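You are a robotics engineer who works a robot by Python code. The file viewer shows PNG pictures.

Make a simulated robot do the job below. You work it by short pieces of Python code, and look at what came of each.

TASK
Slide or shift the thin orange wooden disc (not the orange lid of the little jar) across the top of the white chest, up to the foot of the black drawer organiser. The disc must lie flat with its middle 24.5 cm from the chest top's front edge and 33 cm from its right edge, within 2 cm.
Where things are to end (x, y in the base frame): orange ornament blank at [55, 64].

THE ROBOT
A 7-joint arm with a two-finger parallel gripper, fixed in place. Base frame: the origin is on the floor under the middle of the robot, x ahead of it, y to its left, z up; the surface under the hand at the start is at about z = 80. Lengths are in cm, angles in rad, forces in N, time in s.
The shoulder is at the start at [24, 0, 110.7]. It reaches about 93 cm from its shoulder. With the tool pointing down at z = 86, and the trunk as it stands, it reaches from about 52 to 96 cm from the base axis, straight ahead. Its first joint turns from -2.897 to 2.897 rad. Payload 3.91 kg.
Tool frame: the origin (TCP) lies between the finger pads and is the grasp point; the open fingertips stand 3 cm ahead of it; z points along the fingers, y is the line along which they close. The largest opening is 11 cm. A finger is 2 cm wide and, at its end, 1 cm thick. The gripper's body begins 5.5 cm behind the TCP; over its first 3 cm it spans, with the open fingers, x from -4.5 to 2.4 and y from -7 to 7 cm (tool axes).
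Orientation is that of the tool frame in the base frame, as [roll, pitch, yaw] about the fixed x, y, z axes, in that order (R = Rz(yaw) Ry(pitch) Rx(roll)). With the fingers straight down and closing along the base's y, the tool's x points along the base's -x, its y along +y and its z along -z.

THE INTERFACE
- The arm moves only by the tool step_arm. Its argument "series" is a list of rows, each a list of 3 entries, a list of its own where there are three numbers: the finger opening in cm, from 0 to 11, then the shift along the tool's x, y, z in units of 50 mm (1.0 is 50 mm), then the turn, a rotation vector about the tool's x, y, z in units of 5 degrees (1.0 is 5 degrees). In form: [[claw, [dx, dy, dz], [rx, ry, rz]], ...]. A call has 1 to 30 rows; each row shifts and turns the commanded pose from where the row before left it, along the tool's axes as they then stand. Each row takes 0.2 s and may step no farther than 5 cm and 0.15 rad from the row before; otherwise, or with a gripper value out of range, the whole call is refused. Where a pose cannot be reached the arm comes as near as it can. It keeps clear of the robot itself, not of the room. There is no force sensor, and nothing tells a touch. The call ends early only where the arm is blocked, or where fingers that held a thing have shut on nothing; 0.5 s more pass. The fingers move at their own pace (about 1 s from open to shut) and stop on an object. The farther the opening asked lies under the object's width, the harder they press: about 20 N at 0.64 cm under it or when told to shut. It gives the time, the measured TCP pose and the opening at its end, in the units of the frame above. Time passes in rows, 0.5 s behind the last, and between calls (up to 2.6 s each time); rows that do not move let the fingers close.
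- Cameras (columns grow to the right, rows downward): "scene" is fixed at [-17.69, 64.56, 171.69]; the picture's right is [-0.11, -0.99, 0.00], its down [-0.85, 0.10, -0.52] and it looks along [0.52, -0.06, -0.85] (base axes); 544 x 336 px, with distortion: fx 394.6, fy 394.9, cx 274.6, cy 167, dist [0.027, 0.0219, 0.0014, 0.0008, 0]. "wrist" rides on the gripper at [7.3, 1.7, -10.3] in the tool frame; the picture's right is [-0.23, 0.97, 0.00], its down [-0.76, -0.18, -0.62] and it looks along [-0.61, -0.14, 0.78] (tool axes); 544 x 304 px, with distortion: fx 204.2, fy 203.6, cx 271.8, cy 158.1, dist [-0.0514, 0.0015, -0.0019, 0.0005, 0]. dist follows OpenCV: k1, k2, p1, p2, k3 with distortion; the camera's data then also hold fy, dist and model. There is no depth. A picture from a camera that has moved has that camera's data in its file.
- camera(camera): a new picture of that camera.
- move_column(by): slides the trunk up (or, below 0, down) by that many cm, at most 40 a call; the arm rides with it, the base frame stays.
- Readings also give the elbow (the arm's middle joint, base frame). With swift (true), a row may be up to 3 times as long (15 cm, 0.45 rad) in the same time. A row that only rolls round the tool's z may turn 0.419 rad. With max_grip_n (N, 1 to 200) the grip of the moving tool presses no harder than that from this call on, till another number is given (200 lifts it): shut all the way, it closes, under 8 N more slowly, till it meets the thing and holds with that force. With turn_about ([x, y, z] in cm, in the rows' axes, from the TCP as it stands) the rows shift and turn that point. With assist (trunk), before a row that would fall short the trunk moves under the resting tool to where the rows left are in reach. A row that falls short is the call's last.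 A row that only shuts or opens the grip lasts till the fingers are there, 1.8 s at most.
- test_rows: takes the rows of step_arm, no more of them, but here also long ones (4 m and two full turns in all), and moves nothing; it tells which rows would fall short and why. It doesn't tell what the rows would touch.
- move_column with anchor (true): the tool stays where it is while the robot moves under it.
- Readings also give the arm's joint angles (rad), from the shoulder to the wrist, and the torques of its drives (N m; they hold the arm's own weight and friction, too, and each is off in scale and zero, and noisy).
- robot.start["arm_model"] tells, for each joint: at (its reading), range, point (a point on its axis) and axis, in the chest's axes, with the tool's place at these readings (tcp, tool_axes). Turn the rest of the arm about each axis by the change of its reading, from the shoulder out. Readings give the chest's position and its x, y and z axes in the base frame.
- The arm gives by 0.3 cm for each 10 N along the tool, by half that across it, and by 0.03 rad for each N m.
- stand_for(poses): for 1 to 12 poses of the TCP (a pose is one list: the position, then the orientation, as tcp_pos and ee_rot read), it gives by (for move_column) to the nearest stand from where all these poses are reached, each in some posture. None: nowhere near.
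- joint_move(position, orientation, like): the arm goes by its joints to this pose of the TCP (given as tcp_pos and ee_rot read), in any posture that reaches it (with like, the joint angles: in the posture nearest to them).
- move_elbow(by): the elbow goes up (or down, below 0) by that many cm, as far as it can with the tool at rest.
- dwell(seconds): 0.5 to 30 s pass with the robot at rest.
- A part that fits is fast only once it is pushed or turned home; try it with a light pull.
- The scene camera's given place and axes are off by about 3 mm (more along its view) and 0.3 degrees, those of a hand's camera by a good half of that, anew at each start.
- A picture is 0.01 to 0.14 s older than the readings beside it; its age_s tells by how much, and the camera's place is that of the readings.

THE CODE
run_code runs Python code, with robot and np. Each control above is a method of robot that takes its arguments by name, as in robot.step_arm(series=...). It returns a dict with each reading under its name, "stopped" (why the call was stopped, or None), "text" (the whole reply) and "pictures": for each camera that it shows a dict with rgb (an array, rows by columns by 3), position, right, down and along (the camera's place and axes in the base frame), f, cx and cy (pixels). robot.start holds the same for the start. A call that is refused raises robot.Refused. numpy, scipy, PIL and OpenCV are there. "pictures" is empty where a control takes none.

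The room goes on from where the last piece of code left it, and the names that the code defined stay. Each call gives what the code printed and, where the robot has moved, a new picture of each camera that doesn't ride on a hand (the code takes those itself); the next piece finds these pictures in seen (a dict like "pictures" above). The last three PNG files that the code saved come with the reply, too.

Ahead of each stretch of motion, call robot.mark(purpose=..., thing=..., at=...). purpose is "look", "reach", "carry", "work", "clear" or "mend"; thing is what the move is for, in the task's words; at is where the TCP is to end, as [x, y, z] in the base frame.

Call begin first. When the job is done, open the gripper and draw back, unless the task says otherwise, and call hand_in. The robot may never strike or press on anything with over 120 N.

Request:
begin()

```text
The code runs in /workdir/runs/start0.
t: 0.0
tcp_pos: [57.13, 34.23, 96.04]
ee_rot: [3.14, 0.001, 3.141]
opening: 11.0
joint angles: [-1.667, 1.307, 1.211, 1.885, -1.414, -1.986, -0.138]
joint torques: [-0.39, 16.05, -9.33, 0.42, -0.13, -0.21, -0.05]
elbow: [23.99, 35.26, 102.54]
trunk travel left (down, up): [-62.2, 6.1]
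chest position: [13.97, -0.03, 110.66]
chest axes: [[1.0, 0.0004, 0.0], [-0.0004, 1.0, 0.0], [0.0, 0.0, 1.0]]
at 0 s; pictures: scene
```

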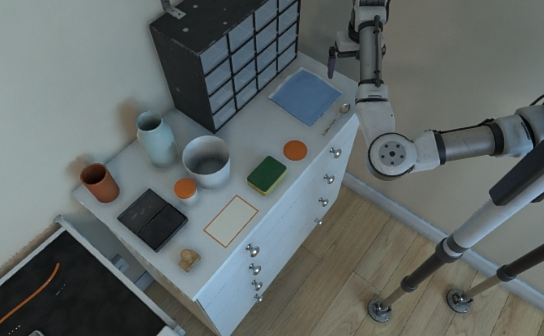

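```python
from PIL import Image
import cv2
print(robot.start.keys())
print(robot.start['arm_model'])
s=robot.camera(camera='scene')
print(s['text'])
P=s['pictures']['scene']
print({k:v for k,v in P.items() if k!='rgb'})
Image.fromarray(P['rgb']).resize((1632,1008),Image.LANCZOS).save('s.png')
w=robot.camera(camera='wrist')
W=w['pictures']['wrist']
print({k:v for k,v in W.items() if k!='rgb'})
Image.fromarray(W['rgb']).resize((1632,912),Image.LANCZOS).save('w.png')
```

```text
dict_keys(['stopped', 'text', 't', 'tcp_pos', 'ee_rot', 'opening', 'joint angles', 'joint torques', 'elbow', 'trunk travel left (down, up)', 'chest position', 'chest axes', 'pictures', 'arm_model'])
{'at': [-1.66731, 1.30638, 1.21108, 1.8853, -1.41337, -1.98601, -0.13771], 'range': [[-2.86234, 2.86234], [-1.15192, 2.16421], [-2.56563, 2.56563], [0.03491, 2.56563], [-2.86234, 2.86234], [-2.00713, 2.00713], [-3.00197, 3.00197]], 'point': [[10.0, 0.0, 10.0], [10.0, 0.0, 0.0], [8.99, 10.38, -2.82], [9.9, 35.23, -8.21], [21.04, 37.22, -4.06], [43.23, 34.17, 5.83], [43.23, 34.17, -1.17]], 'axis': [[0.0, 0.0, -1.0], [0.9953, 0.0965, 0.0], [-0.0931, 0.9608, -0.2613], [0.3739, -0.2095, -0.9035], [0.9063, -0.1243, 0.4039], [-0.1359, -0.9907, -0.0001], [0.0006, 0.0, -1.0]], 'slides': [False, False, False, False, False, False, False], 'tcp': [43.24, 34.18, -14.67], 'tool_axes': [[-1.0, -0.0014, -0.0006], [-0.0014, 1.0, 0.0], [0.0006, 0.0, -1.0]]}
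taken
{'position': array([-17.69,  64.56, 171.69]), 'right': array([-0.1147, -0.9934,  0.    ]), 'down': array([-0.8467,  0.0977, -0.523 ]), 'along': array([ 0.5196, -0.06  , -0.8523]), 'f': 394.6, 'cx': 274.6, 'cy': 167.0, 'fy': 394.9, 'dist': array([0.027 , 0.0219, 0.0014, 0.0008, 0.    ]), 'model': 'radial', 'age_s': 0.05}
{'position': array([ 50.1 ,  35.89, 106.37]), 'right': array([ 0.2258,  0.9742, -0.0011]), 'down': array([ 0.7627, -0.176 ,  0.6223]), 'along': array([ 0.6059, -0.1414, -0.7828]), 'f': 204.2, 'cx': 271.8, 'cy': 158.1, 'fy': 203.6, 'dist': array([-0.0514,  0.0015, -0.0019,  0.0005,  0.    ]), 'model': 'radial', 'age_s': 0.053}
at 0 s; pictures: s.png, w.png
```

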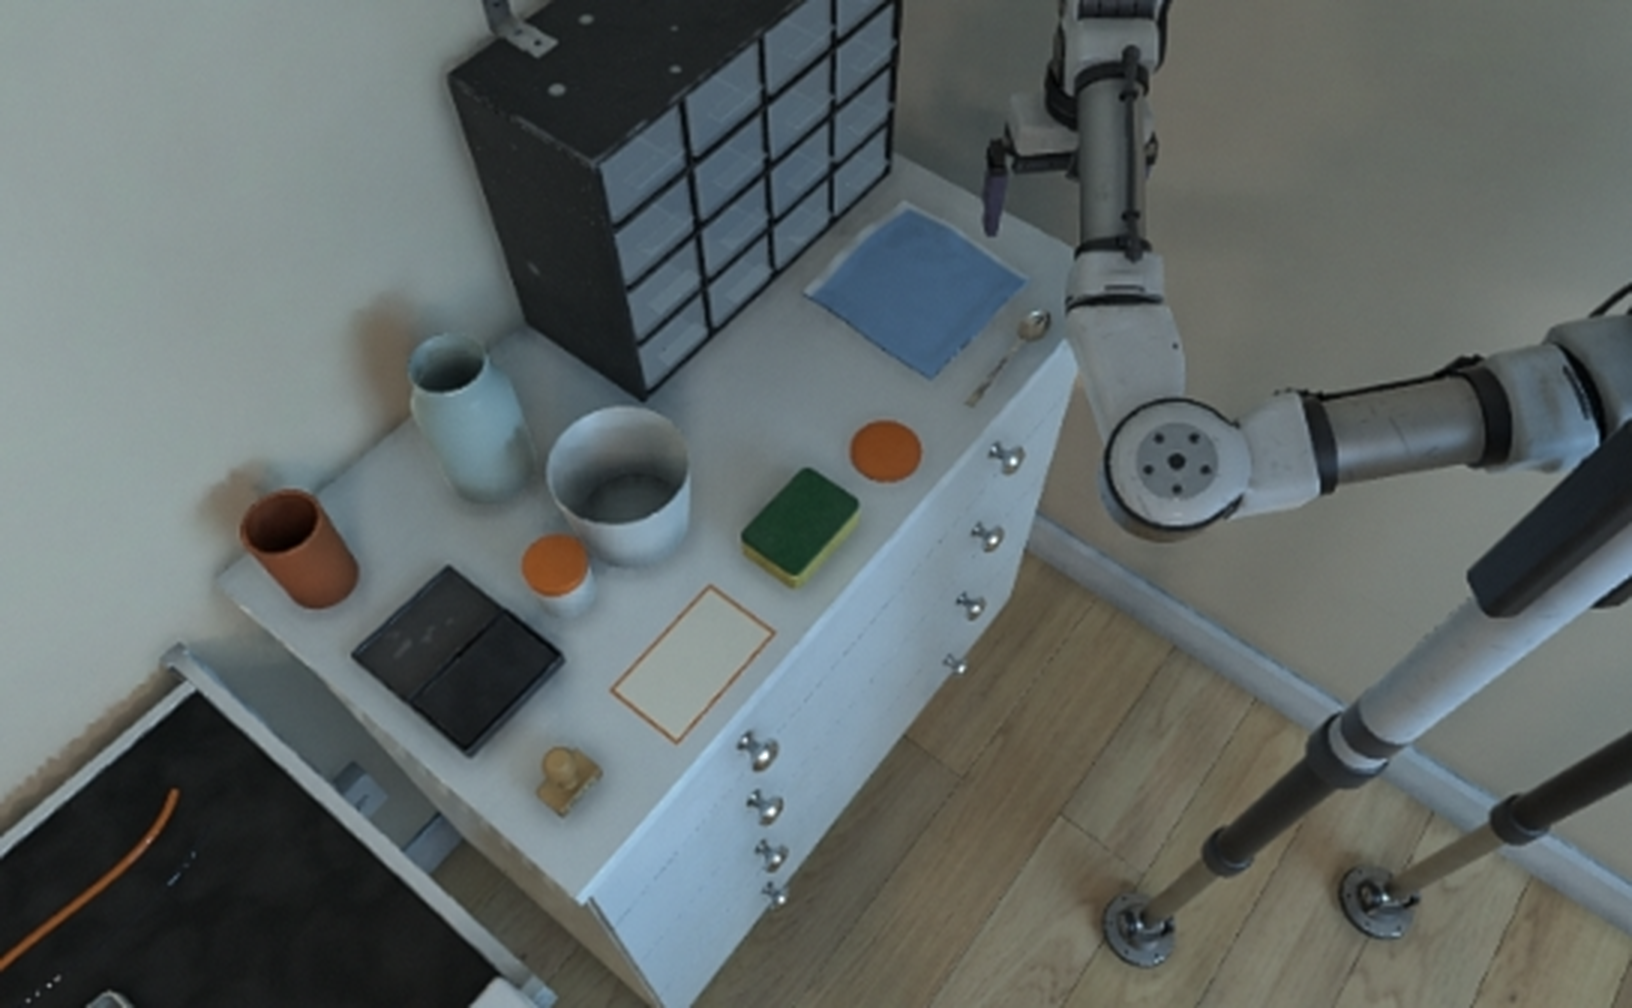

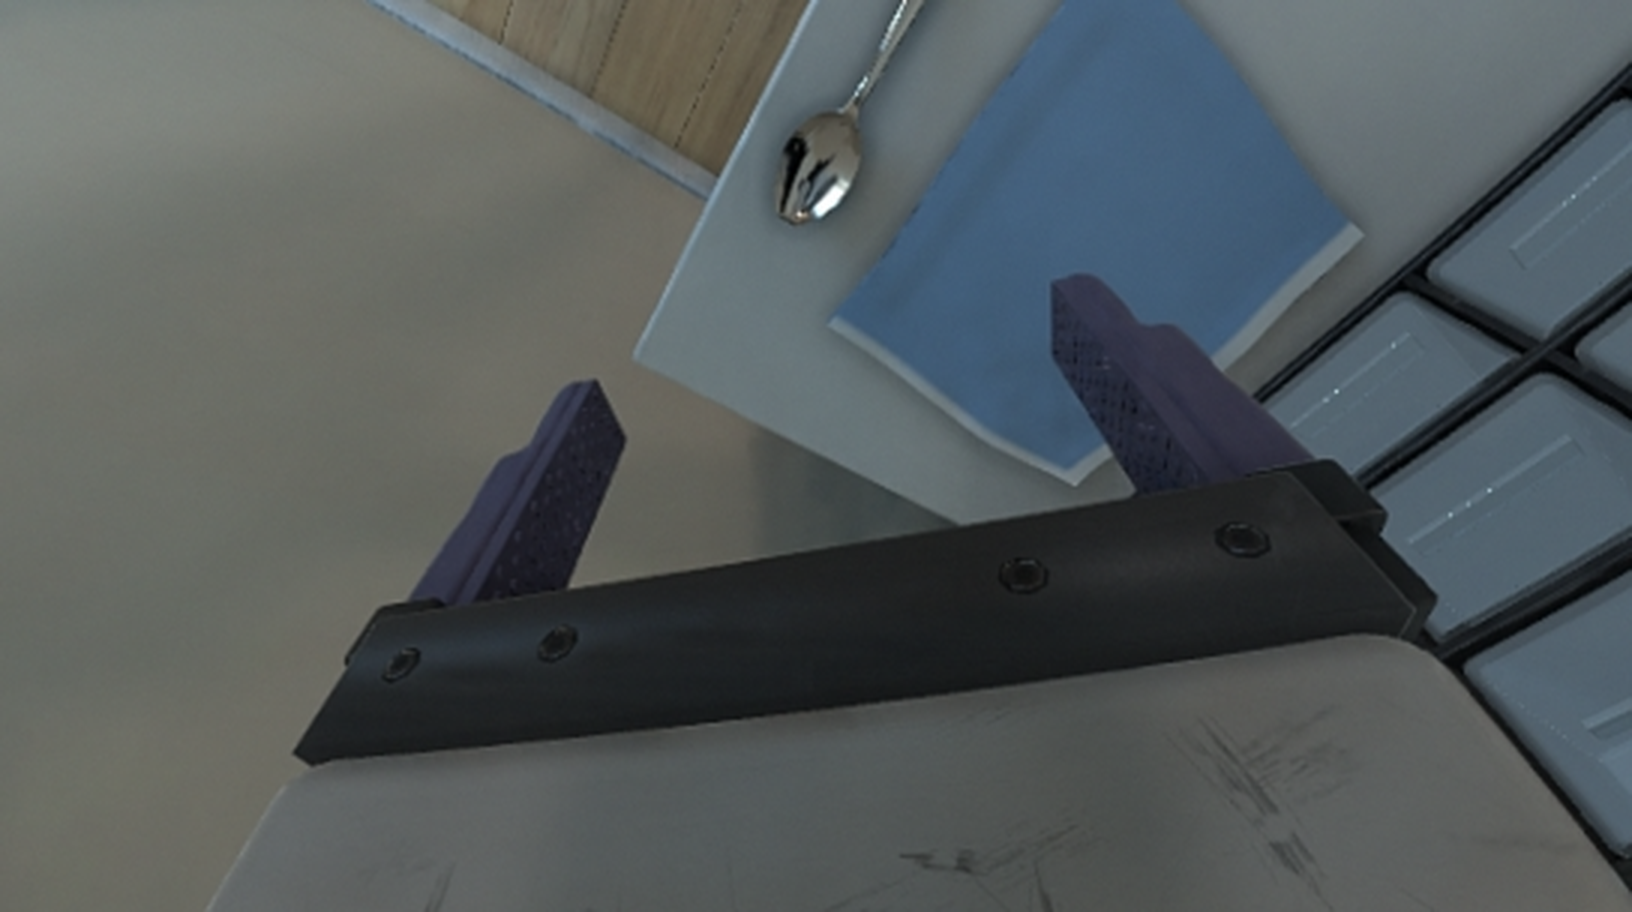

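```python
def ray(P,u,v):
    K=np.array([[P['f'],0,P['cx']],[0,P['fy'],P['cy']],[0,0,1]])
    n=cv2.undistortPoints(np.array([[[u,v]]],float),K,np.array(P['dist']))[0,0]
    d=P['right']*n[0]+P['down']*n[1]+P['along']
    return d/np.linalg.norm(d)
def onz(P,u,v,z):
    d=ray(P,u,v); return P['position']+d*(z-P['position'][2])/d[2]
def proj(P,X):
    X=np.atleast_2d(X)-P['position']
    c=np.stack([X@P['right'],X@P['down'],X@P['along']],1)
    K=np.array([[P['f'],0,P['cx']],[0,P['fy'],P['cy']],[0,0,1]])
    return cv2.projectPoints(c,np.zeros(3),np.zeros(3),K,np.array(P['dist']))[0][:,0]
def tri(obs):
    A=np.zeros((3,3));b=np.zeros(3)
    for P_,u,v in obs:
        d=ray(P_,u,v);M=np.eye(3)-np.outer(d,d);A+=M;b+=M@P_['position']
    X=np.linalg.solve(A,b)
    return X,[np.linalg.norm(np.cross(X-P_['position'],ray(P_,u,v))) for P_,u,v in obs]
k=lambda U,V:((U+.5)/3-.5,(V+.5)/3-.5)
P0,W0=P,W
for a,b in [((805,293),(1362,235)),((907,203),(1075,485)),((1027,280),(829,324)),((1036,323),(818,167))]:
    print(tri([(P,*k(*a)),(W,*k(*b))]))
for n,a in dict(disc=(886,451),fl=(582,901),fe=(1066,340),bl=(216,578),re1=(897,153),re2=(1072,247),org1=(645,400),org2=(890,175),sponge=(795,588),sp2=(858,520),pot=(635,520)).items():
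    print(n,onz(P,*k(*a),80))
for n,a in dict(fr=(636,356),fe=(812,0),re=(955,522),org=(1260,395),org2=(1630,62)).items():
    print(n,onz(W,*k(*a),80))
Image.fromarray(P['rgb'][90:210,200:360]).resize((1280,960),Image.BICUBIC).save('c.png')
```

```text
(array([62.90103651, 57.22798255, 80.19508998]), [np.float64(0.13465235275142642), np.float64(0.1346523527514306)])
(array([74.35795866, 45.0691141 , 80.1834303 ]), [np.float64(0.0400650812106275), np.float64(0.040065081210631556)])
(array([62.30458762, 34.0384274 , 79.7469642 ]), [np.float64(0.4211686240244138), np.float64(0.42116862402441724)])
(array([55.08062683, 35.04544275, 81.77590156]), [np.float64(0.2813144718488103), np.float64(0.28131447184881464)])
disc [43.09782967 51.79134144 80.        ]
fl [ 5.47165935 80.22332069 80.        ]
fe [54.16489791 32.22511539 80.        ]
bl [ 36.63362856 111.4928364   80.        ]
re1 [82.30150438 44.9813964  80.        ]
re2 [66.28235513 28.88620557 80.        ]
org1 [51.58611192 73.9234522  80.        ]
org2 [79.00019324 46.23797764 80.        ]
sponge [29.79521432 61.68573647 80.        ]
sp2 [35.97835604 55.353952   80.        ]
pot [38.28561596 75.29283313 80.        ]
fr [61.44846914 24.35961008 80.        ]
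fe [49.97042735 35.72399856 80.        ]
re [75.76881493 38.26183844 80.        ]
org [70.52914435 54.36372557 80.        ]
org2 [57.61266701 66.84891963 80.        ]
at 0 s; pictures: c.png
```

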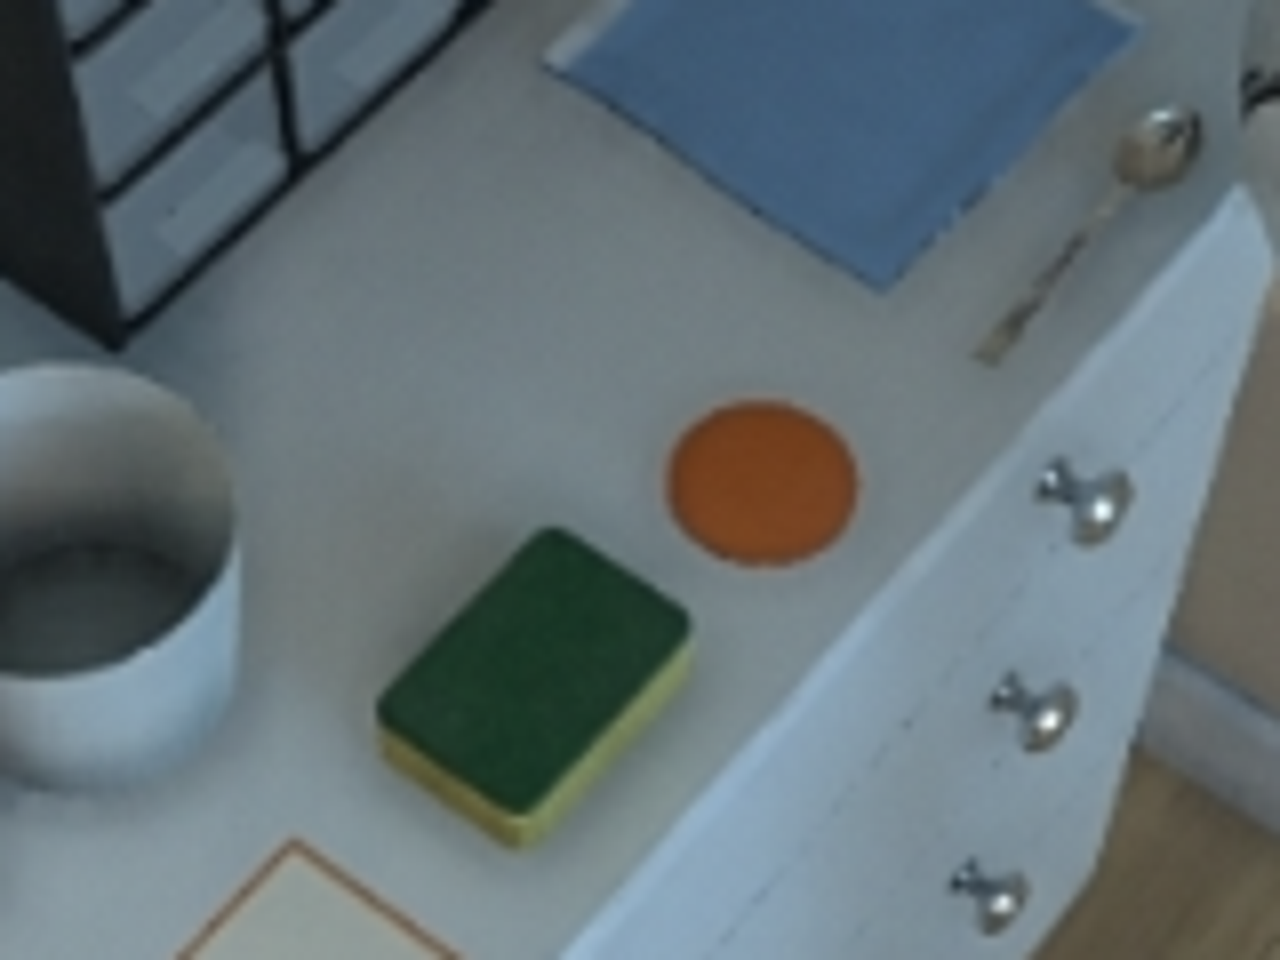

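```python
from scipy.spatial.transform import Rotation as Rot
from scipy.optimize import least_squares
from scipy import ndimage as ni
def disc_edge(P,c,z,r0=3.3,n=72):
    im=P['rgb'].astype(float); o=im[...,0]-im[...,2]
    pts=[]
    for a in np.linspace(0,2*np.pi,n,endpoint=False):
        rr=np.linspace(r0-1,r0+1,81)
        X=np.stack([c[0]+rr*np.cos(a),c[1]+rr*np.sin(a),rr*0+z],1)
        uv=proj(P,X); s=ni.map_coordinates(o,[uv[:,1],uv[:,0]],order=1)
        hi,lo=s[:10].mean(),s[-10:].mean()
        if hi<50 or lo>15: continue
        t=(hi+lo)/2; i=np.argmax(s<t); f=(s[i-1]-t)/(s[i-1]-s[i])
        pts.append(np.r_[X[i-1]+(X[i]-X[i-1])*f,uv[i-1]+(uv[i]-uv[i-1])*f,a])
    return np.array(pts)
def circ(p):
    r=least_squares(lambda q:np.hypot(p[:,0]-q[0],p[:,1]-q[1])-q[2],[p[:,0].mean(),p[:,1].mean(),3.3],loss='soft_l1',f_scale=.05)
    return r.x,np.std(r.fun),len(p)
e0=disc_edge(P0,(43.1,51.8),80.15);print(circ(e0))
# organiser height
for z in (105,108,110,112): print(z,onz(P0,*k(597,165),z))
print('cloth',onz(P0,*k(931,379),80))
def pose(r): return np.array(r['tcp_pos'],float),Rot.from_euler('xyz',r['ee_rot'])
def rows_to(p0,R0,way):
    rows=[]
    for p,R,g in way:
        rows.append([float(g),(R0.inv().apply(p-p0)/5).tolist(),(np.degrees((R0.inv()*R).as_rotvec())/5).tolist()])
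        p0,R0=p,R
    return rows
D0=np.array([43.0,51.8]);G=np.array([55.0,64.3])
d=(G-D0)/np.linalg.norm(G-D0);yaw=np.arctan2(d[1],d[0]);print(d,np.degrees(yaw))
Rp=Rot.from_euler('xyz',[np.pi,0,np.pi+yaw])
p0,R0=pose(robot.start)
ph=np.r_[D0-5.6*d,87.0]
N=10;way=[]
for i in range(1,N+1):
    t=i/N;s_=t*t*(3-2*t)
    p=p0+(ph-p0)*s_; p[2]=p0[2]+(ph[2]-p0[2])*s_
    way.append((p,R0*Rot.from_rotvec((R0.inv()*Rp).as_rotvec()*s_),11+(3.2-11)*min(1,t*1.25)))
rows1=rows_to(p0,R0,way)
print(robot.test_rows(series=rows1)['text'])
way2=way+[(np.r_[ph[:2],83.0],Rp,3.2),(np.r_[G-3.9*d,83.0],Rp,3.2),(np.r_[G-9*d,93.0],Rp,3.2)]
print(robot.test_rows(series=rows_to(p0,R0,way2))['text'])
Image.fromarray(P0['rgb'][0:120,300:420]).resize((960,960),Image.BICUBIC).save('c.png')
```

```text
(array([43.06210527, 51.84244805,  3.33107541]), np.float64(0.029648816810287016), 72)
105 [ 56.41555174  74.32572019 105.        ]
108 [ 53.08196867  73.88641654 108.        ]
110 [ 50.85957995  73.59354743 110.        ]
112 [ 48.63719124  73.30067833 112.        ]
cloth [50.92908793 46.26653979 80.        ]
[0.69253183 0.72138732] 46.169139327907416
would fall short: row 8, 9, 10 (row 8: the arm would meet the robot's body; short by 0.7 cm and 0.017 rad; another posture of the arm reaches the last pose; with assist the robot looks for a place from which the rows are in reach)
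would fall short: row 8, 9, 10 (row 8: the arm would meet the robot's body; short by 0.7 cm and 0.017 rad; another posture of the arm reaches the last pose; with assist the robot looks for a place from which the rows are in reach)
at 0 s; pictures: scene, c.png
```

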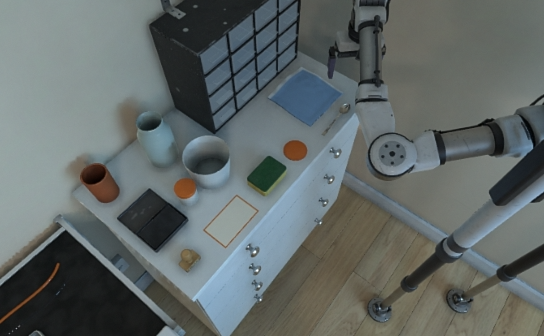

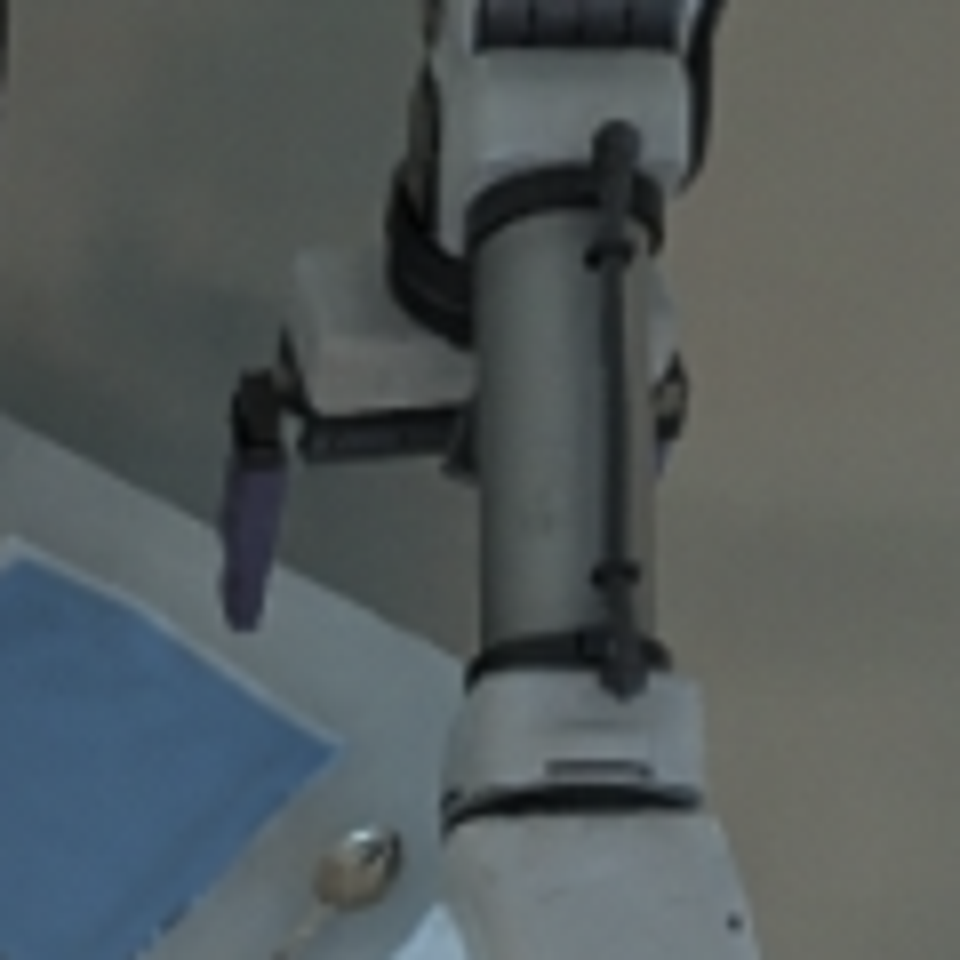

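```python
AM=robot.start['arm_model']
def fk(q,chest=None):
    chest=np.array(robot.start['chest position']) if chest is None else np.array(chest)
    pts=[np.array(x,float) for x in AM['point']]+[np.array(AM['tcp'],float)]
    ax=[np.array(x,float) for x in AM['axis']]; T=np.array(AM['tool_axes']).T
    for i in range(7):
        R=Rot.from_rotvec(ax[i]/np.linalg.norm(ax[i])*(q[i]-AM['at'][i]))
        for j in range(i+1,8): pts[j]=pts[i]+R.apply(pts[j]-pts[i])
        for j in range(i+1,7): ax[j]=R.apply(ax[j])
        T=R.as_matrix()@T
    return np.array(pts)+chest,np.array(ax),T
eul=Rp.as_euler('xyz').tolist()
print(robot.stand_for(poses=[list(ph)+eul,list(ph[:2])+[83]+eul,list(G-3.9*d)+[83]+eul])['text'])
def path(p0,R0,p1,R1,g0,g1,N,zf=None,rf=None):
    way=[]
    for i in range(1,N+1):
        t=i/N;s_=t*t*(3-2*t)
        p=p0+(p1-p0)*s_
        if zf: p[2]=p0[2]+(p1[2]-p0[2])*zf(s_)
        way.append((p,R0*Rot.from_rotvec((R0.inv()*R1).as_rotvec()*(rf(s_) if rf else s_)),g0+(g1-g0)*min(1,t*1.25)))
    return way
for z in (84,85,87,90):
  for dy in (0,-20,-45,30):
    R1=Rot.from_euler('xyz',[np.pi,0,np.pi+yaw+np.radians(dy)])
    print(z,dy,robot.test_rows(series=rows_to(p0,R0,path(p0,R0,np.r_[ph[:2],z],R1,11,3.2,12)))['text'])
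```

```text
by: 0.0
84 0 every row is in reach
84 -20 every row is in reach
84 -45 every row is in reach
84 30 every row is in reach
85 0 every row is in reach
85 -20 every row is in reach
85 -45 would fall short: row 10 (row 10: the arm would meet the robot's body; short by 1.9 cm and 0.0 rad; another posture of the arm reaches the last pose; with assist the robot looks for a place from which the rows are in reach)
85 30 every row is in reach
87 0 would fall short: row 10, 11, 12 (row 10: the arm would meet the robot's body; short by 1.2 cm and 0.035 rad; another posture of the arm reaches the last pose; with assist the robot looks for a place from which the rows are in reach)
87 -20 would fall short: row 10, 11, 12 (row 10: the arm would meet the robot's body; short by 1.0 cm and 0.017 rad; another posture of the arm reaches the last pose; with assist the robot looks for a place from which the rows are in reach)
87 -45 would fall short: row 10, 11, 12 (row 10: the arm would meet the robot's body; short by 1.5 cm and 0.0 rad; another posture of the arm reaches the last pose; with assist the robot looks for a place from which the rows are in reach)
87 30 would fall short: row 10, 11, 12 (row 10: the arm would meet the robot's body; short by 0.7 cm and 0.035 rad; another posture of the arm reaches the last pose; with assist the robot looks for a place from which the rows are in reach)
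90 0 would fall short: row 10, 11 (row 10: the arm would meet the robot's body; short by 1.0 cm and 0.035 rad; another posture of the arm reaches the last pose; with assist the robot looks for a place from which the rows are in reach)
90 -20 would fall short: row 10 (row 10: the arm would meet the robot's body; short by 1.9 cm and 0.035 rad; another posture of the arm reaches the last pose; with assist the robot looks for a place from which the rows are in reach)
90 -45 would fall short: row 9, 10, 11 (row 9: the arm would meet the robot's body; short by 2.1 cm and 0.0 rad; another posture of the arm reaches the last pose; with assist the robot looks for a place from which the rows are in reach)
90 30 would fall short: row 10, 11, 12 (row 10: the arm would meet the robot's body; short by 0.6 cm and 0.035 rad; another posture of the arm reaches the last pose; with assist the robot looks for a place from which the rows are in reach)
at 0 s; pictures: scene
```

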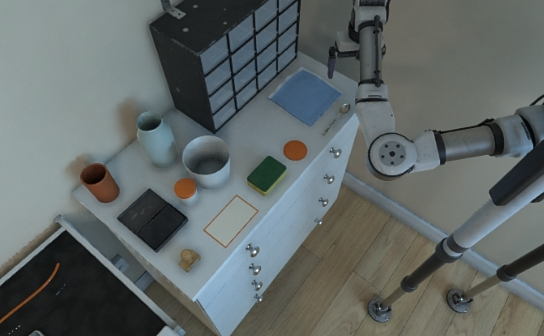

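```python
D0=np.array([43.06,51.84]);G=np.array([55.0,64.3])
d=(G-D0)/np.linalg.norm(G-D0);yaw=np.arctan2(d[1],d[0])
Rp=Rot.from_euler('xyz',[np.pi,0,np.pi+yaw])
for back in (5.0,5.3):
  for z in (84.6,85,85.5):
    ph=np.r_[D0-back*d,z]
    way=path(p0,R0,ph,Rp,11,3.4,12)
    w2=way+[(np.r_[ph[:2],83.0],Rp,3.4)]+[(np.r_[ph[:2]+(G-3.9*d-ph[:2])*t,83.0],Rp,3.4) for t in np.linspace(.1,1,10)]+[(np.r_[G-6*d,84.0],Rp,3.4),(np.r_[G-10*d,92.0],Rp,3.4)]
    print(back,z,robot.test_rows(series=rows_to(p0,R0,w2))['text'])
def ik(p,R,q0):
    f=lambda q:np.r_[fk(q)[0][7]-p,20*(Rot.from_matrix(fk(q)[2]).inv()*R).as_rotvec(),.05*(q-q0)]
    lo,hi=np.array(AM['range']).T
    return least_squares(f,np.clip(q0,lo+1e-4,hi-1e-4),bounds=(lo,hi)).x
q=np.array(AM['at'])
for p,R,g in w2:
    q=ik(p,R,q);print(p.round(1),q.round(2),fk(q)[0][3].round(1))
```

```text
5.0 84.6 every row is in reach
5.0 85 every row is in reach
5.0 85.5 every row is in reach
5.3 84.6 every row is in reach
5.3 85 every row is in reach
5.3 85.5 every row is in reach
[56.8 34.5 95.8] [-1.68  1.3   1.21  1.89 -1.41 -1.99 -0.14] [ 23.4  35.2 102.3]
[55.8 35.3 95.3] [-1.71  1.29  1.22  1.89 -1.4  -1.98 -0.16] [ 22.4  35.  101.9]
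[54.4 36.4 94.4] [-1.75  1.27  1.23  1.9  -1.38 -1.98 -0.18] [ 20.9  34.7 101.2]
[52.5 37.8 93.3] [-1.81  1.25  1.24  1.91 -1.35 -1.97 -0.21] [ 19.1  34.3 100.4]
[50.5 39.4 92.1] [-1.87  1.23  1.26  1.9  -1.32 -1.97 -0.24] [17.2 33.7 99.5]
[48.3 41.1 90.8] [-1.93  1.2   1.27  1.89 -1.29 -1.95 -0.26] [15.3 33.  98.7]
[46.1 42.8 89.5] [-1.98  1.18  1.29  1.88 -1.26 -1.94 -0.29] [13.7 32.2 97.9]
[44.  44.4 88.2] [-2.03  1.16  1.3   1.86 -1.23 -1.93 -0.31] [12.3 31.4 97.2]
[42.2 45.9 87.1] [-2.07  1.15  1.3   1.83 -1.21 -1.92 -0.32] [11.2 30.8 96.7]
[40.7 47.  86.3] [-2.09  1.13  1.31  1.81 -1.19 -1.9  -0.34] [10.4 30.3 96.3]
[39.7 47.7 85.7] [-2.11  1.13  1.31  1.79 -1.17 -1.89 -0.35] [ 9.9 29.9 96. ]
[39.4 48.  85.5] [-2.12  1.13  1.31  1.79 -1.17 -1.89 -0.35] [ 9.8 29.8 96. ]
[39.4 48.  83. ] [-2.13  1.1   1.35  1.77 -1.13 -1.86 -0.33] [ 9.7 29.2 94.8]
[40.7 49.4 83. ] [-2.08  1.11  1.34  1.71 -1.13 -1.84 -0.32] [11.1 30.2 95.4]
[42.  50.7 83. ] [-2.03  1.13  1.33  1.64 -1.13 -1.82 -0.31] [12.6 31.  96. ]
[43.3 52.1 83. ] [-1.97  1.15  1.31  1.57 -1.13 -1.8  -0.29] [14.1 31.8 96.7]
[44.6 53.4 83. ] [-1.92  1.17  1.3   1.49 -1.14 -1.78 -0.27] [15.6 32.6 97.3]
[45.8 54.7 83. ] [-1.87  1.19  1.29  1.41 -1.14 -1.76 -0.25] [17.3 33.2 98. ]
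[47.1 56.1 83. ] [-1.81  1.21  1.28  1.32 -1.14 -1.74 -0.22] [19.1 33.8 98.8]
[48.4 57.4 83. ] [-1.76  1.23  1.27  1.23 -1.14 -1.72 -0.2 ] [20.9 34.3 99.5]
[49.7 58.8 83. ] [-1.7   1.25  1.26  1.13 -1.15 -1.7  -0.16] [ 23.   34.6 100.4]
[51.  60.1 83. ] [-1.63  1.28  1.25  1.02 -1.15 -1.67 -0.12] [ 25.2  34.9 101.3]
[52.3 61.5 83. ] [-1.56  1.3   1.24  0.88 -1.16 -1.64 -0.07] [ 27.7  35.  102.3]
[50.8 60.  84. ] [-1.64  1.28  1.25  1.04 -1.16 -1.69 -0.13] [ 24.9  35.  101.6]
[48.1 57.1 92. ] [-1.76  1.34  1.19  1.28 -1.23 -1.85 -0.23] [ 20.6  35.3 103.6]
at 0 s; pictures: scene
```

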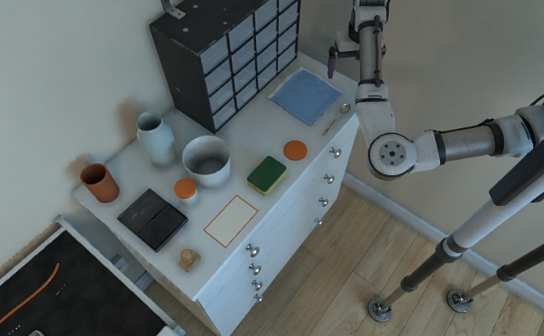

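```python
ph=np.r_[D0-5.0*d,85.2]
way=path(p0,R0,ph,Rp,11,3.4,12)
robot.mark(purpose='reach',thing='thin orange wooden disc',at=ph.tolist())
r1=robot.step_arm(series=rows_to(p0,R0,way));print(r1['text'],ph,Rp.as_euler('xyz'))
W1=robot.camera(camera='wrist')['pictures']['wrist']
P1=robot.camera(camera='scene')['pictures']['scene']
Image.fromarray(W1['rgb']).resize((1632,912),Image.LANCZOS).save('w.png')
Image.fromarray(P1['rgb']).resize((1632,1008),Image.LANCZOS).save('s.png')
```

```text
t: 3.7
tcp_pos: [39.6, 48.09, 85.19]
ee_rot: [-3.141, -0.002, -2.338]
opening: 3.41
joint angles: [-2.035, 1.922, 2.018, 1.777, -1.864, -1.086, -0.391]
joint torques: [-0.32, 16.85, -9.72, -2.53, -0.01, -0.31, -0.04]
elbow: [11.24, 31.98, 121.66]
joints allow a turn about the tool's z of: [0.175, -0.349]
trunk travel left (down, up): [-62.2, 6.1]
chest position: [13.97, -0.05, 110.65]
chest axes: [[1.0, 0.0, 0.0], [0.0, 1.0, 0.0001], [0.0, -0.0001, 1.0]] [39.60059904 48.22993836 85.2       ] [-3.14159265  0.         -2.33488624]
at 4 s; pictures: scene, w.png, s.png
```

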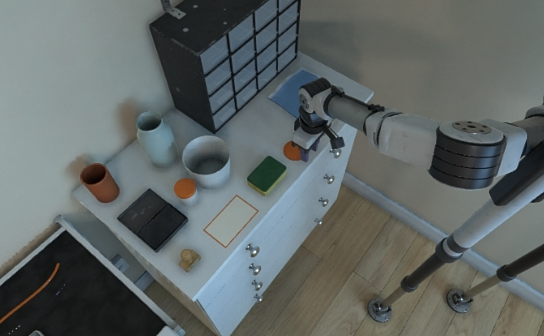

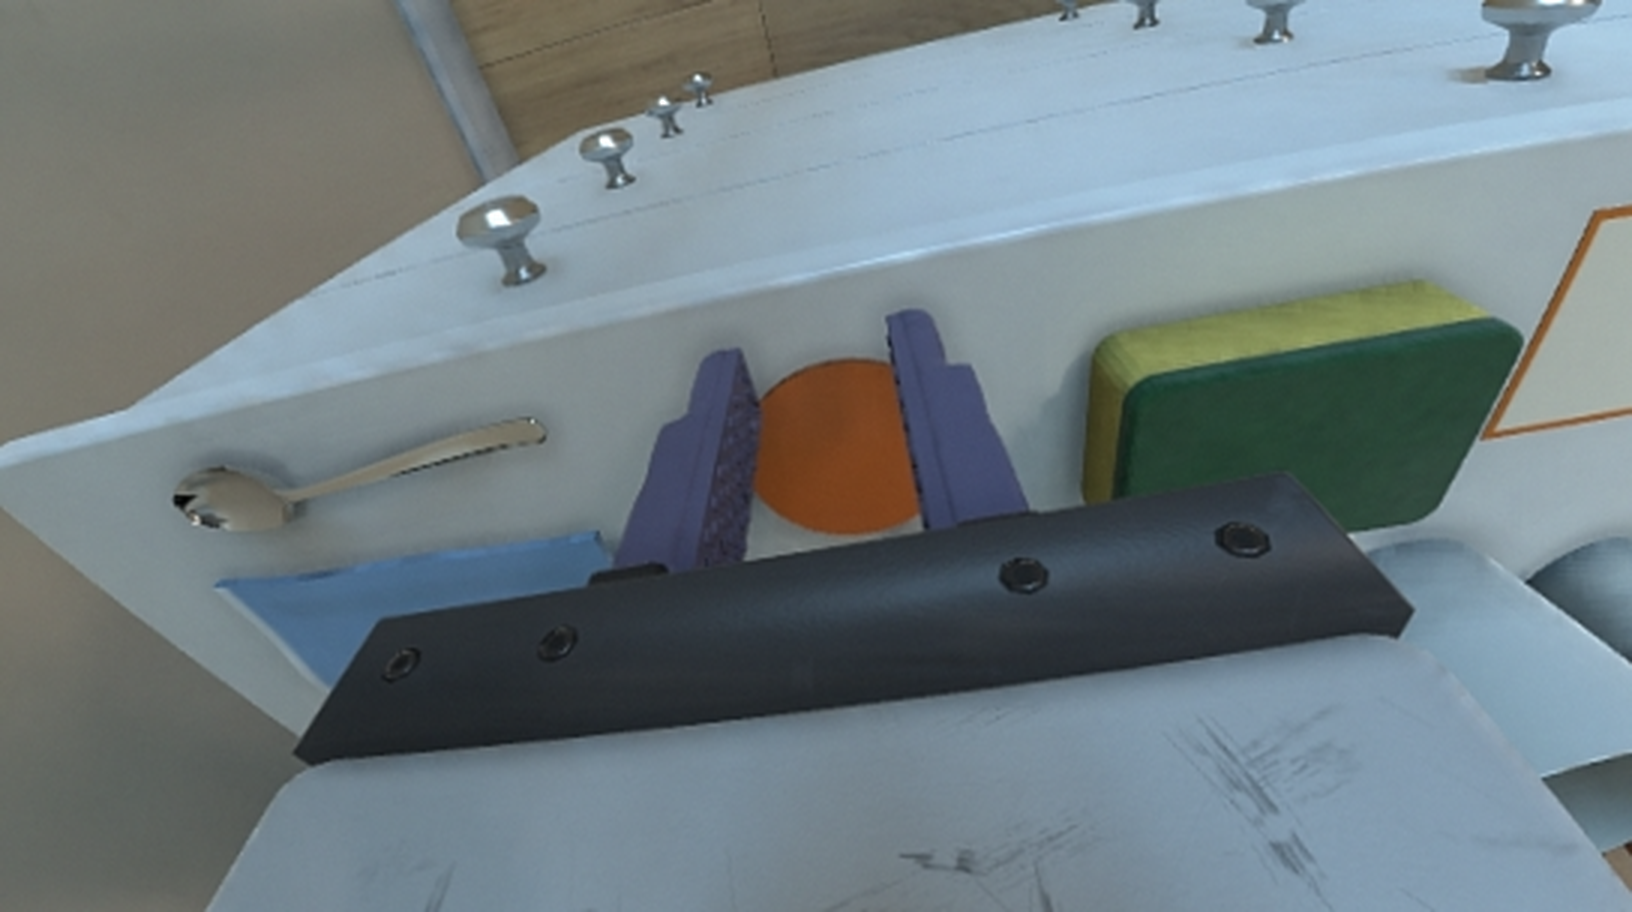

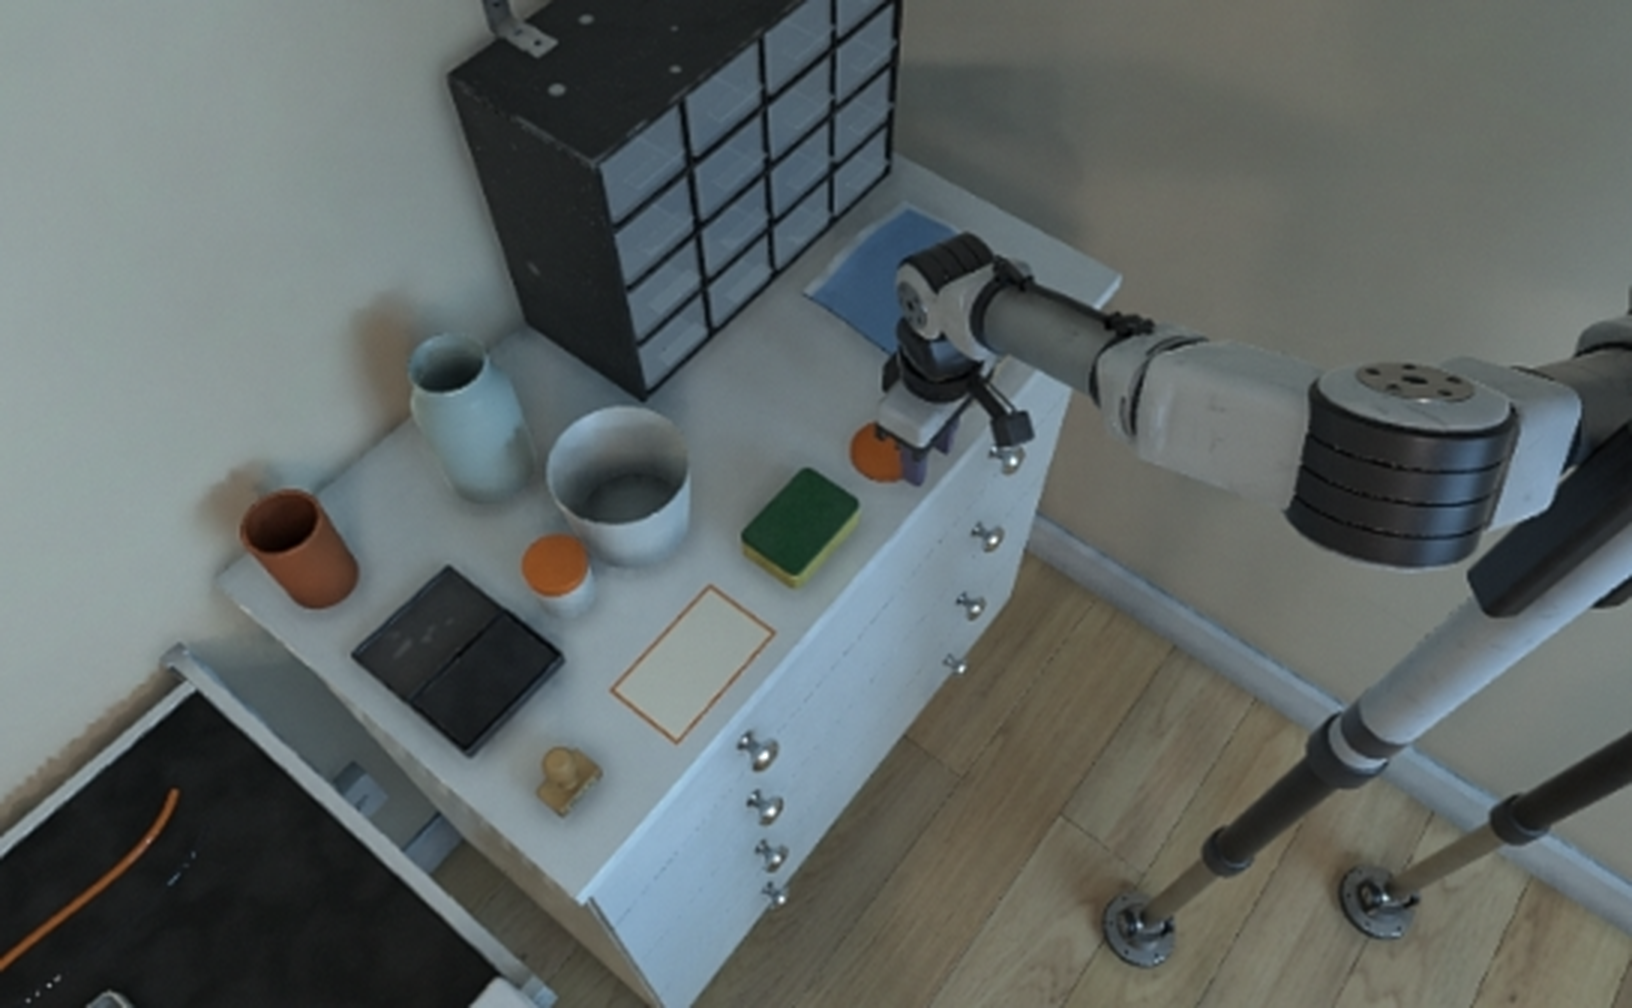

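```python
Ws=[robot.camera(camera='wrist')['pictures']['wrist'] for _ in range(4)]
W1=dict(Ws[0]);W1['rgb']=np.mean([w['rgb'] for w in Ws],0)
Image.fromarray(W1['rgb'][90:190,215:345].astype(np.uint8)).resize((1300,1000),Image.BICUBIC).save('c.png')
for z in (79.6,79.8,80,80.2,80.4):
    e=disc_edge(W1,D0,z)
    m=(e[:,3]>256)&(e[:,3]<294)
    print(z,circ(e[m]),circ(disc_edge(P0,D0,z)))
print('cloth corner W0/W1',tri([(W0,*k(829,324)),(W1,*k(215,583))]))
print('cloth corner P/W1',tri([(P0,*k(931,379)),(W1,*k(599,531))]))
print('card',tri([(P0,*k(711,586)),(W1,*k(1482,439))]),tri([(P0,*k(776,632)),(W1,*k(1594,211))]))
print('corner',tri([(P1,*k(1122,276)),(W0,*k(636,356))]))
p1,R1=pose(r1)
for x in (1,-1):
    for y in (-2.7,-1.7,1.7,2.7):
        print(x,y,(proj(W1,p1+R1.apply([x,y,3]))[0]+.5-[215,90])*10)
```

```text
79.6 (array([42.96590512, 51.4080739 ,  3.50982872]), np.float64(0.009167113444673596), 26) (array([43.35976468, 51.77902049,  3.33905776]), np.float64(0.023289656023407924), 72)
79.8 (array([42.85372532, 51.32152625,  3.46089322]), np.float64(0.007937174339511908), 26) (array([43.25485742, 51.80208628,  3.33747131]), np.float64(0.02556533354715838), 72)
80 (array([42.74468308, 51.25138443,  3.4077981 ]), np.float64(0.0071390214038295945), 22) (array([43.14346147, 51.82685687,  3.33441364]), np.float64(0.027817231252555166), 72)
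80.2 (array([42.62557295, 51.22116589,  3.3674305 ]), np.float64(0.012178226254217717), 18) (array([43.02818676, 51.8522886 ,  3.32967604]), np.float64(0.029438811304452136), 72)
80.4 (array([41.58997384, 51.10730708,  4.23620531]), np.float64(0.003675750594565407), 12) (array([42.91320263, 51.87696973,  3.32401932]), np.float64(0.03072146732365629), 72)
cloth corner W0/W1 (array([61.80666851, 33.58573211, 80.17965646]), [np.float64(0.14810637060760645), np.float64(0.1481063706076097)])
cloth corner P/W1 (array([52.4224062 , 45.8718452 , 77.99493752]), [np.float64(0.0073915685721530015), np.float64(0.007391568572131307)])
card (array([30.85694514, 68.88744478, 79.65884956]), [np.float64(0.14737096399101368), np.float64(0.1473709639910284)]) (array([25.64646703, 63.52761012, 79.72626634]), [np.float64(0.3205935590601334), np.float64(0.3205935590601271)])
corner (array([61.05115089, 24.90412502, 80.85903459]), [np.float64(0.15475413136277918), np.float64(0.15475413136278285)])
1 -2.7 [200.6518287  285.41161991]
1 -1.7 [333.13662643 256.66605953]
1 1.7 [804.76043127 155.8498909 ]
1 2.7 [949.19724983 125.44740249]
-1 -2.7 [286.52664053 510.08372046]
-1 -1.7 [409.88064382 485.73879239]
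-1 1.7 [847.11717915 399.95251884]
-1 2.7 [980.55646657 373.92895097]
at 4 s; pictures: c.png
```

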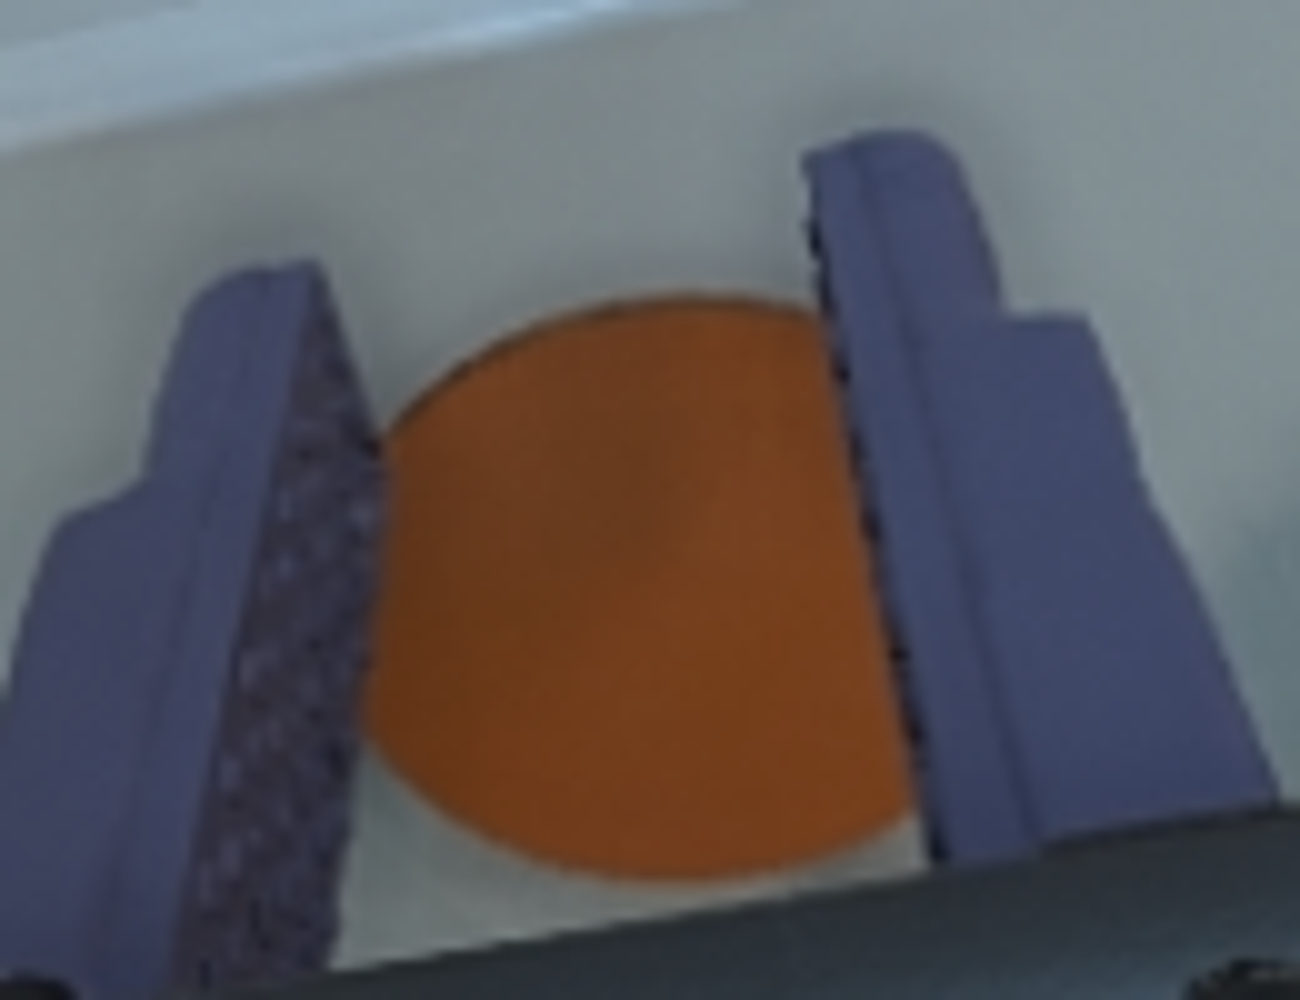

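```python
pl=np.r_[ph[:2],83.05]
robot.mark(purpose='reach',thing='thin orange wooden disc',at=pl.tolist())
way=[(np.r_[ph[:2],z],Rp,3.4) for z in (84.6,83.8,83.3,83.05)]
r2=robot.step_arm(series=rows_to(ph,Rp,way));print(r2['text'])
def wavg(n=4,cam='wrist'):
    Ws=[robot.camera(camera=cam)['pictures'][cam] for _ in range(n)]
    W=dict(Ws[0]);W['rgb']=np.mean([w['rgb'] for w in Ws],0);return W
W2=wavg()
Image.fromarray(W2['rgb'][90:190,215:345].astype(np.uint8)).resize((1300,1000),Image.BICUBIC).save('c.png')
Image.fromarray(W2['rgb'].astype(np.uint8)).resize((1632,912),Image.LANCZOS).save('w.png')
```

```text
t: 4.9
tcp_pos: [39.62, 48.23, 83.02]
ee_rot: [-3.141, -0.002, -2.338]
opening: 3.41
joint angles: [-2.035, 1.862, 2.021, 1.765, -1.803, -1.089, -0.408]
joint torques: [0.1, 17.07, -8.79, -1.86, -0.08, -0.08, -0.05]
elbow: [11.2, 32.48, 119.73]
joints allow a turn about the tool's z of: [0.349, -1.396]
trunk travel left (down, up): [-62.2, 6.1]
chest position: [13.97, -0.04, 110.65]
chest axes: [[1.0, 0.0, 0.0], [0.0, 1.0, 0.0], [0.0, 0.0, 1.0]]
at 5 s; pictures: scene, c.png, w.png
```

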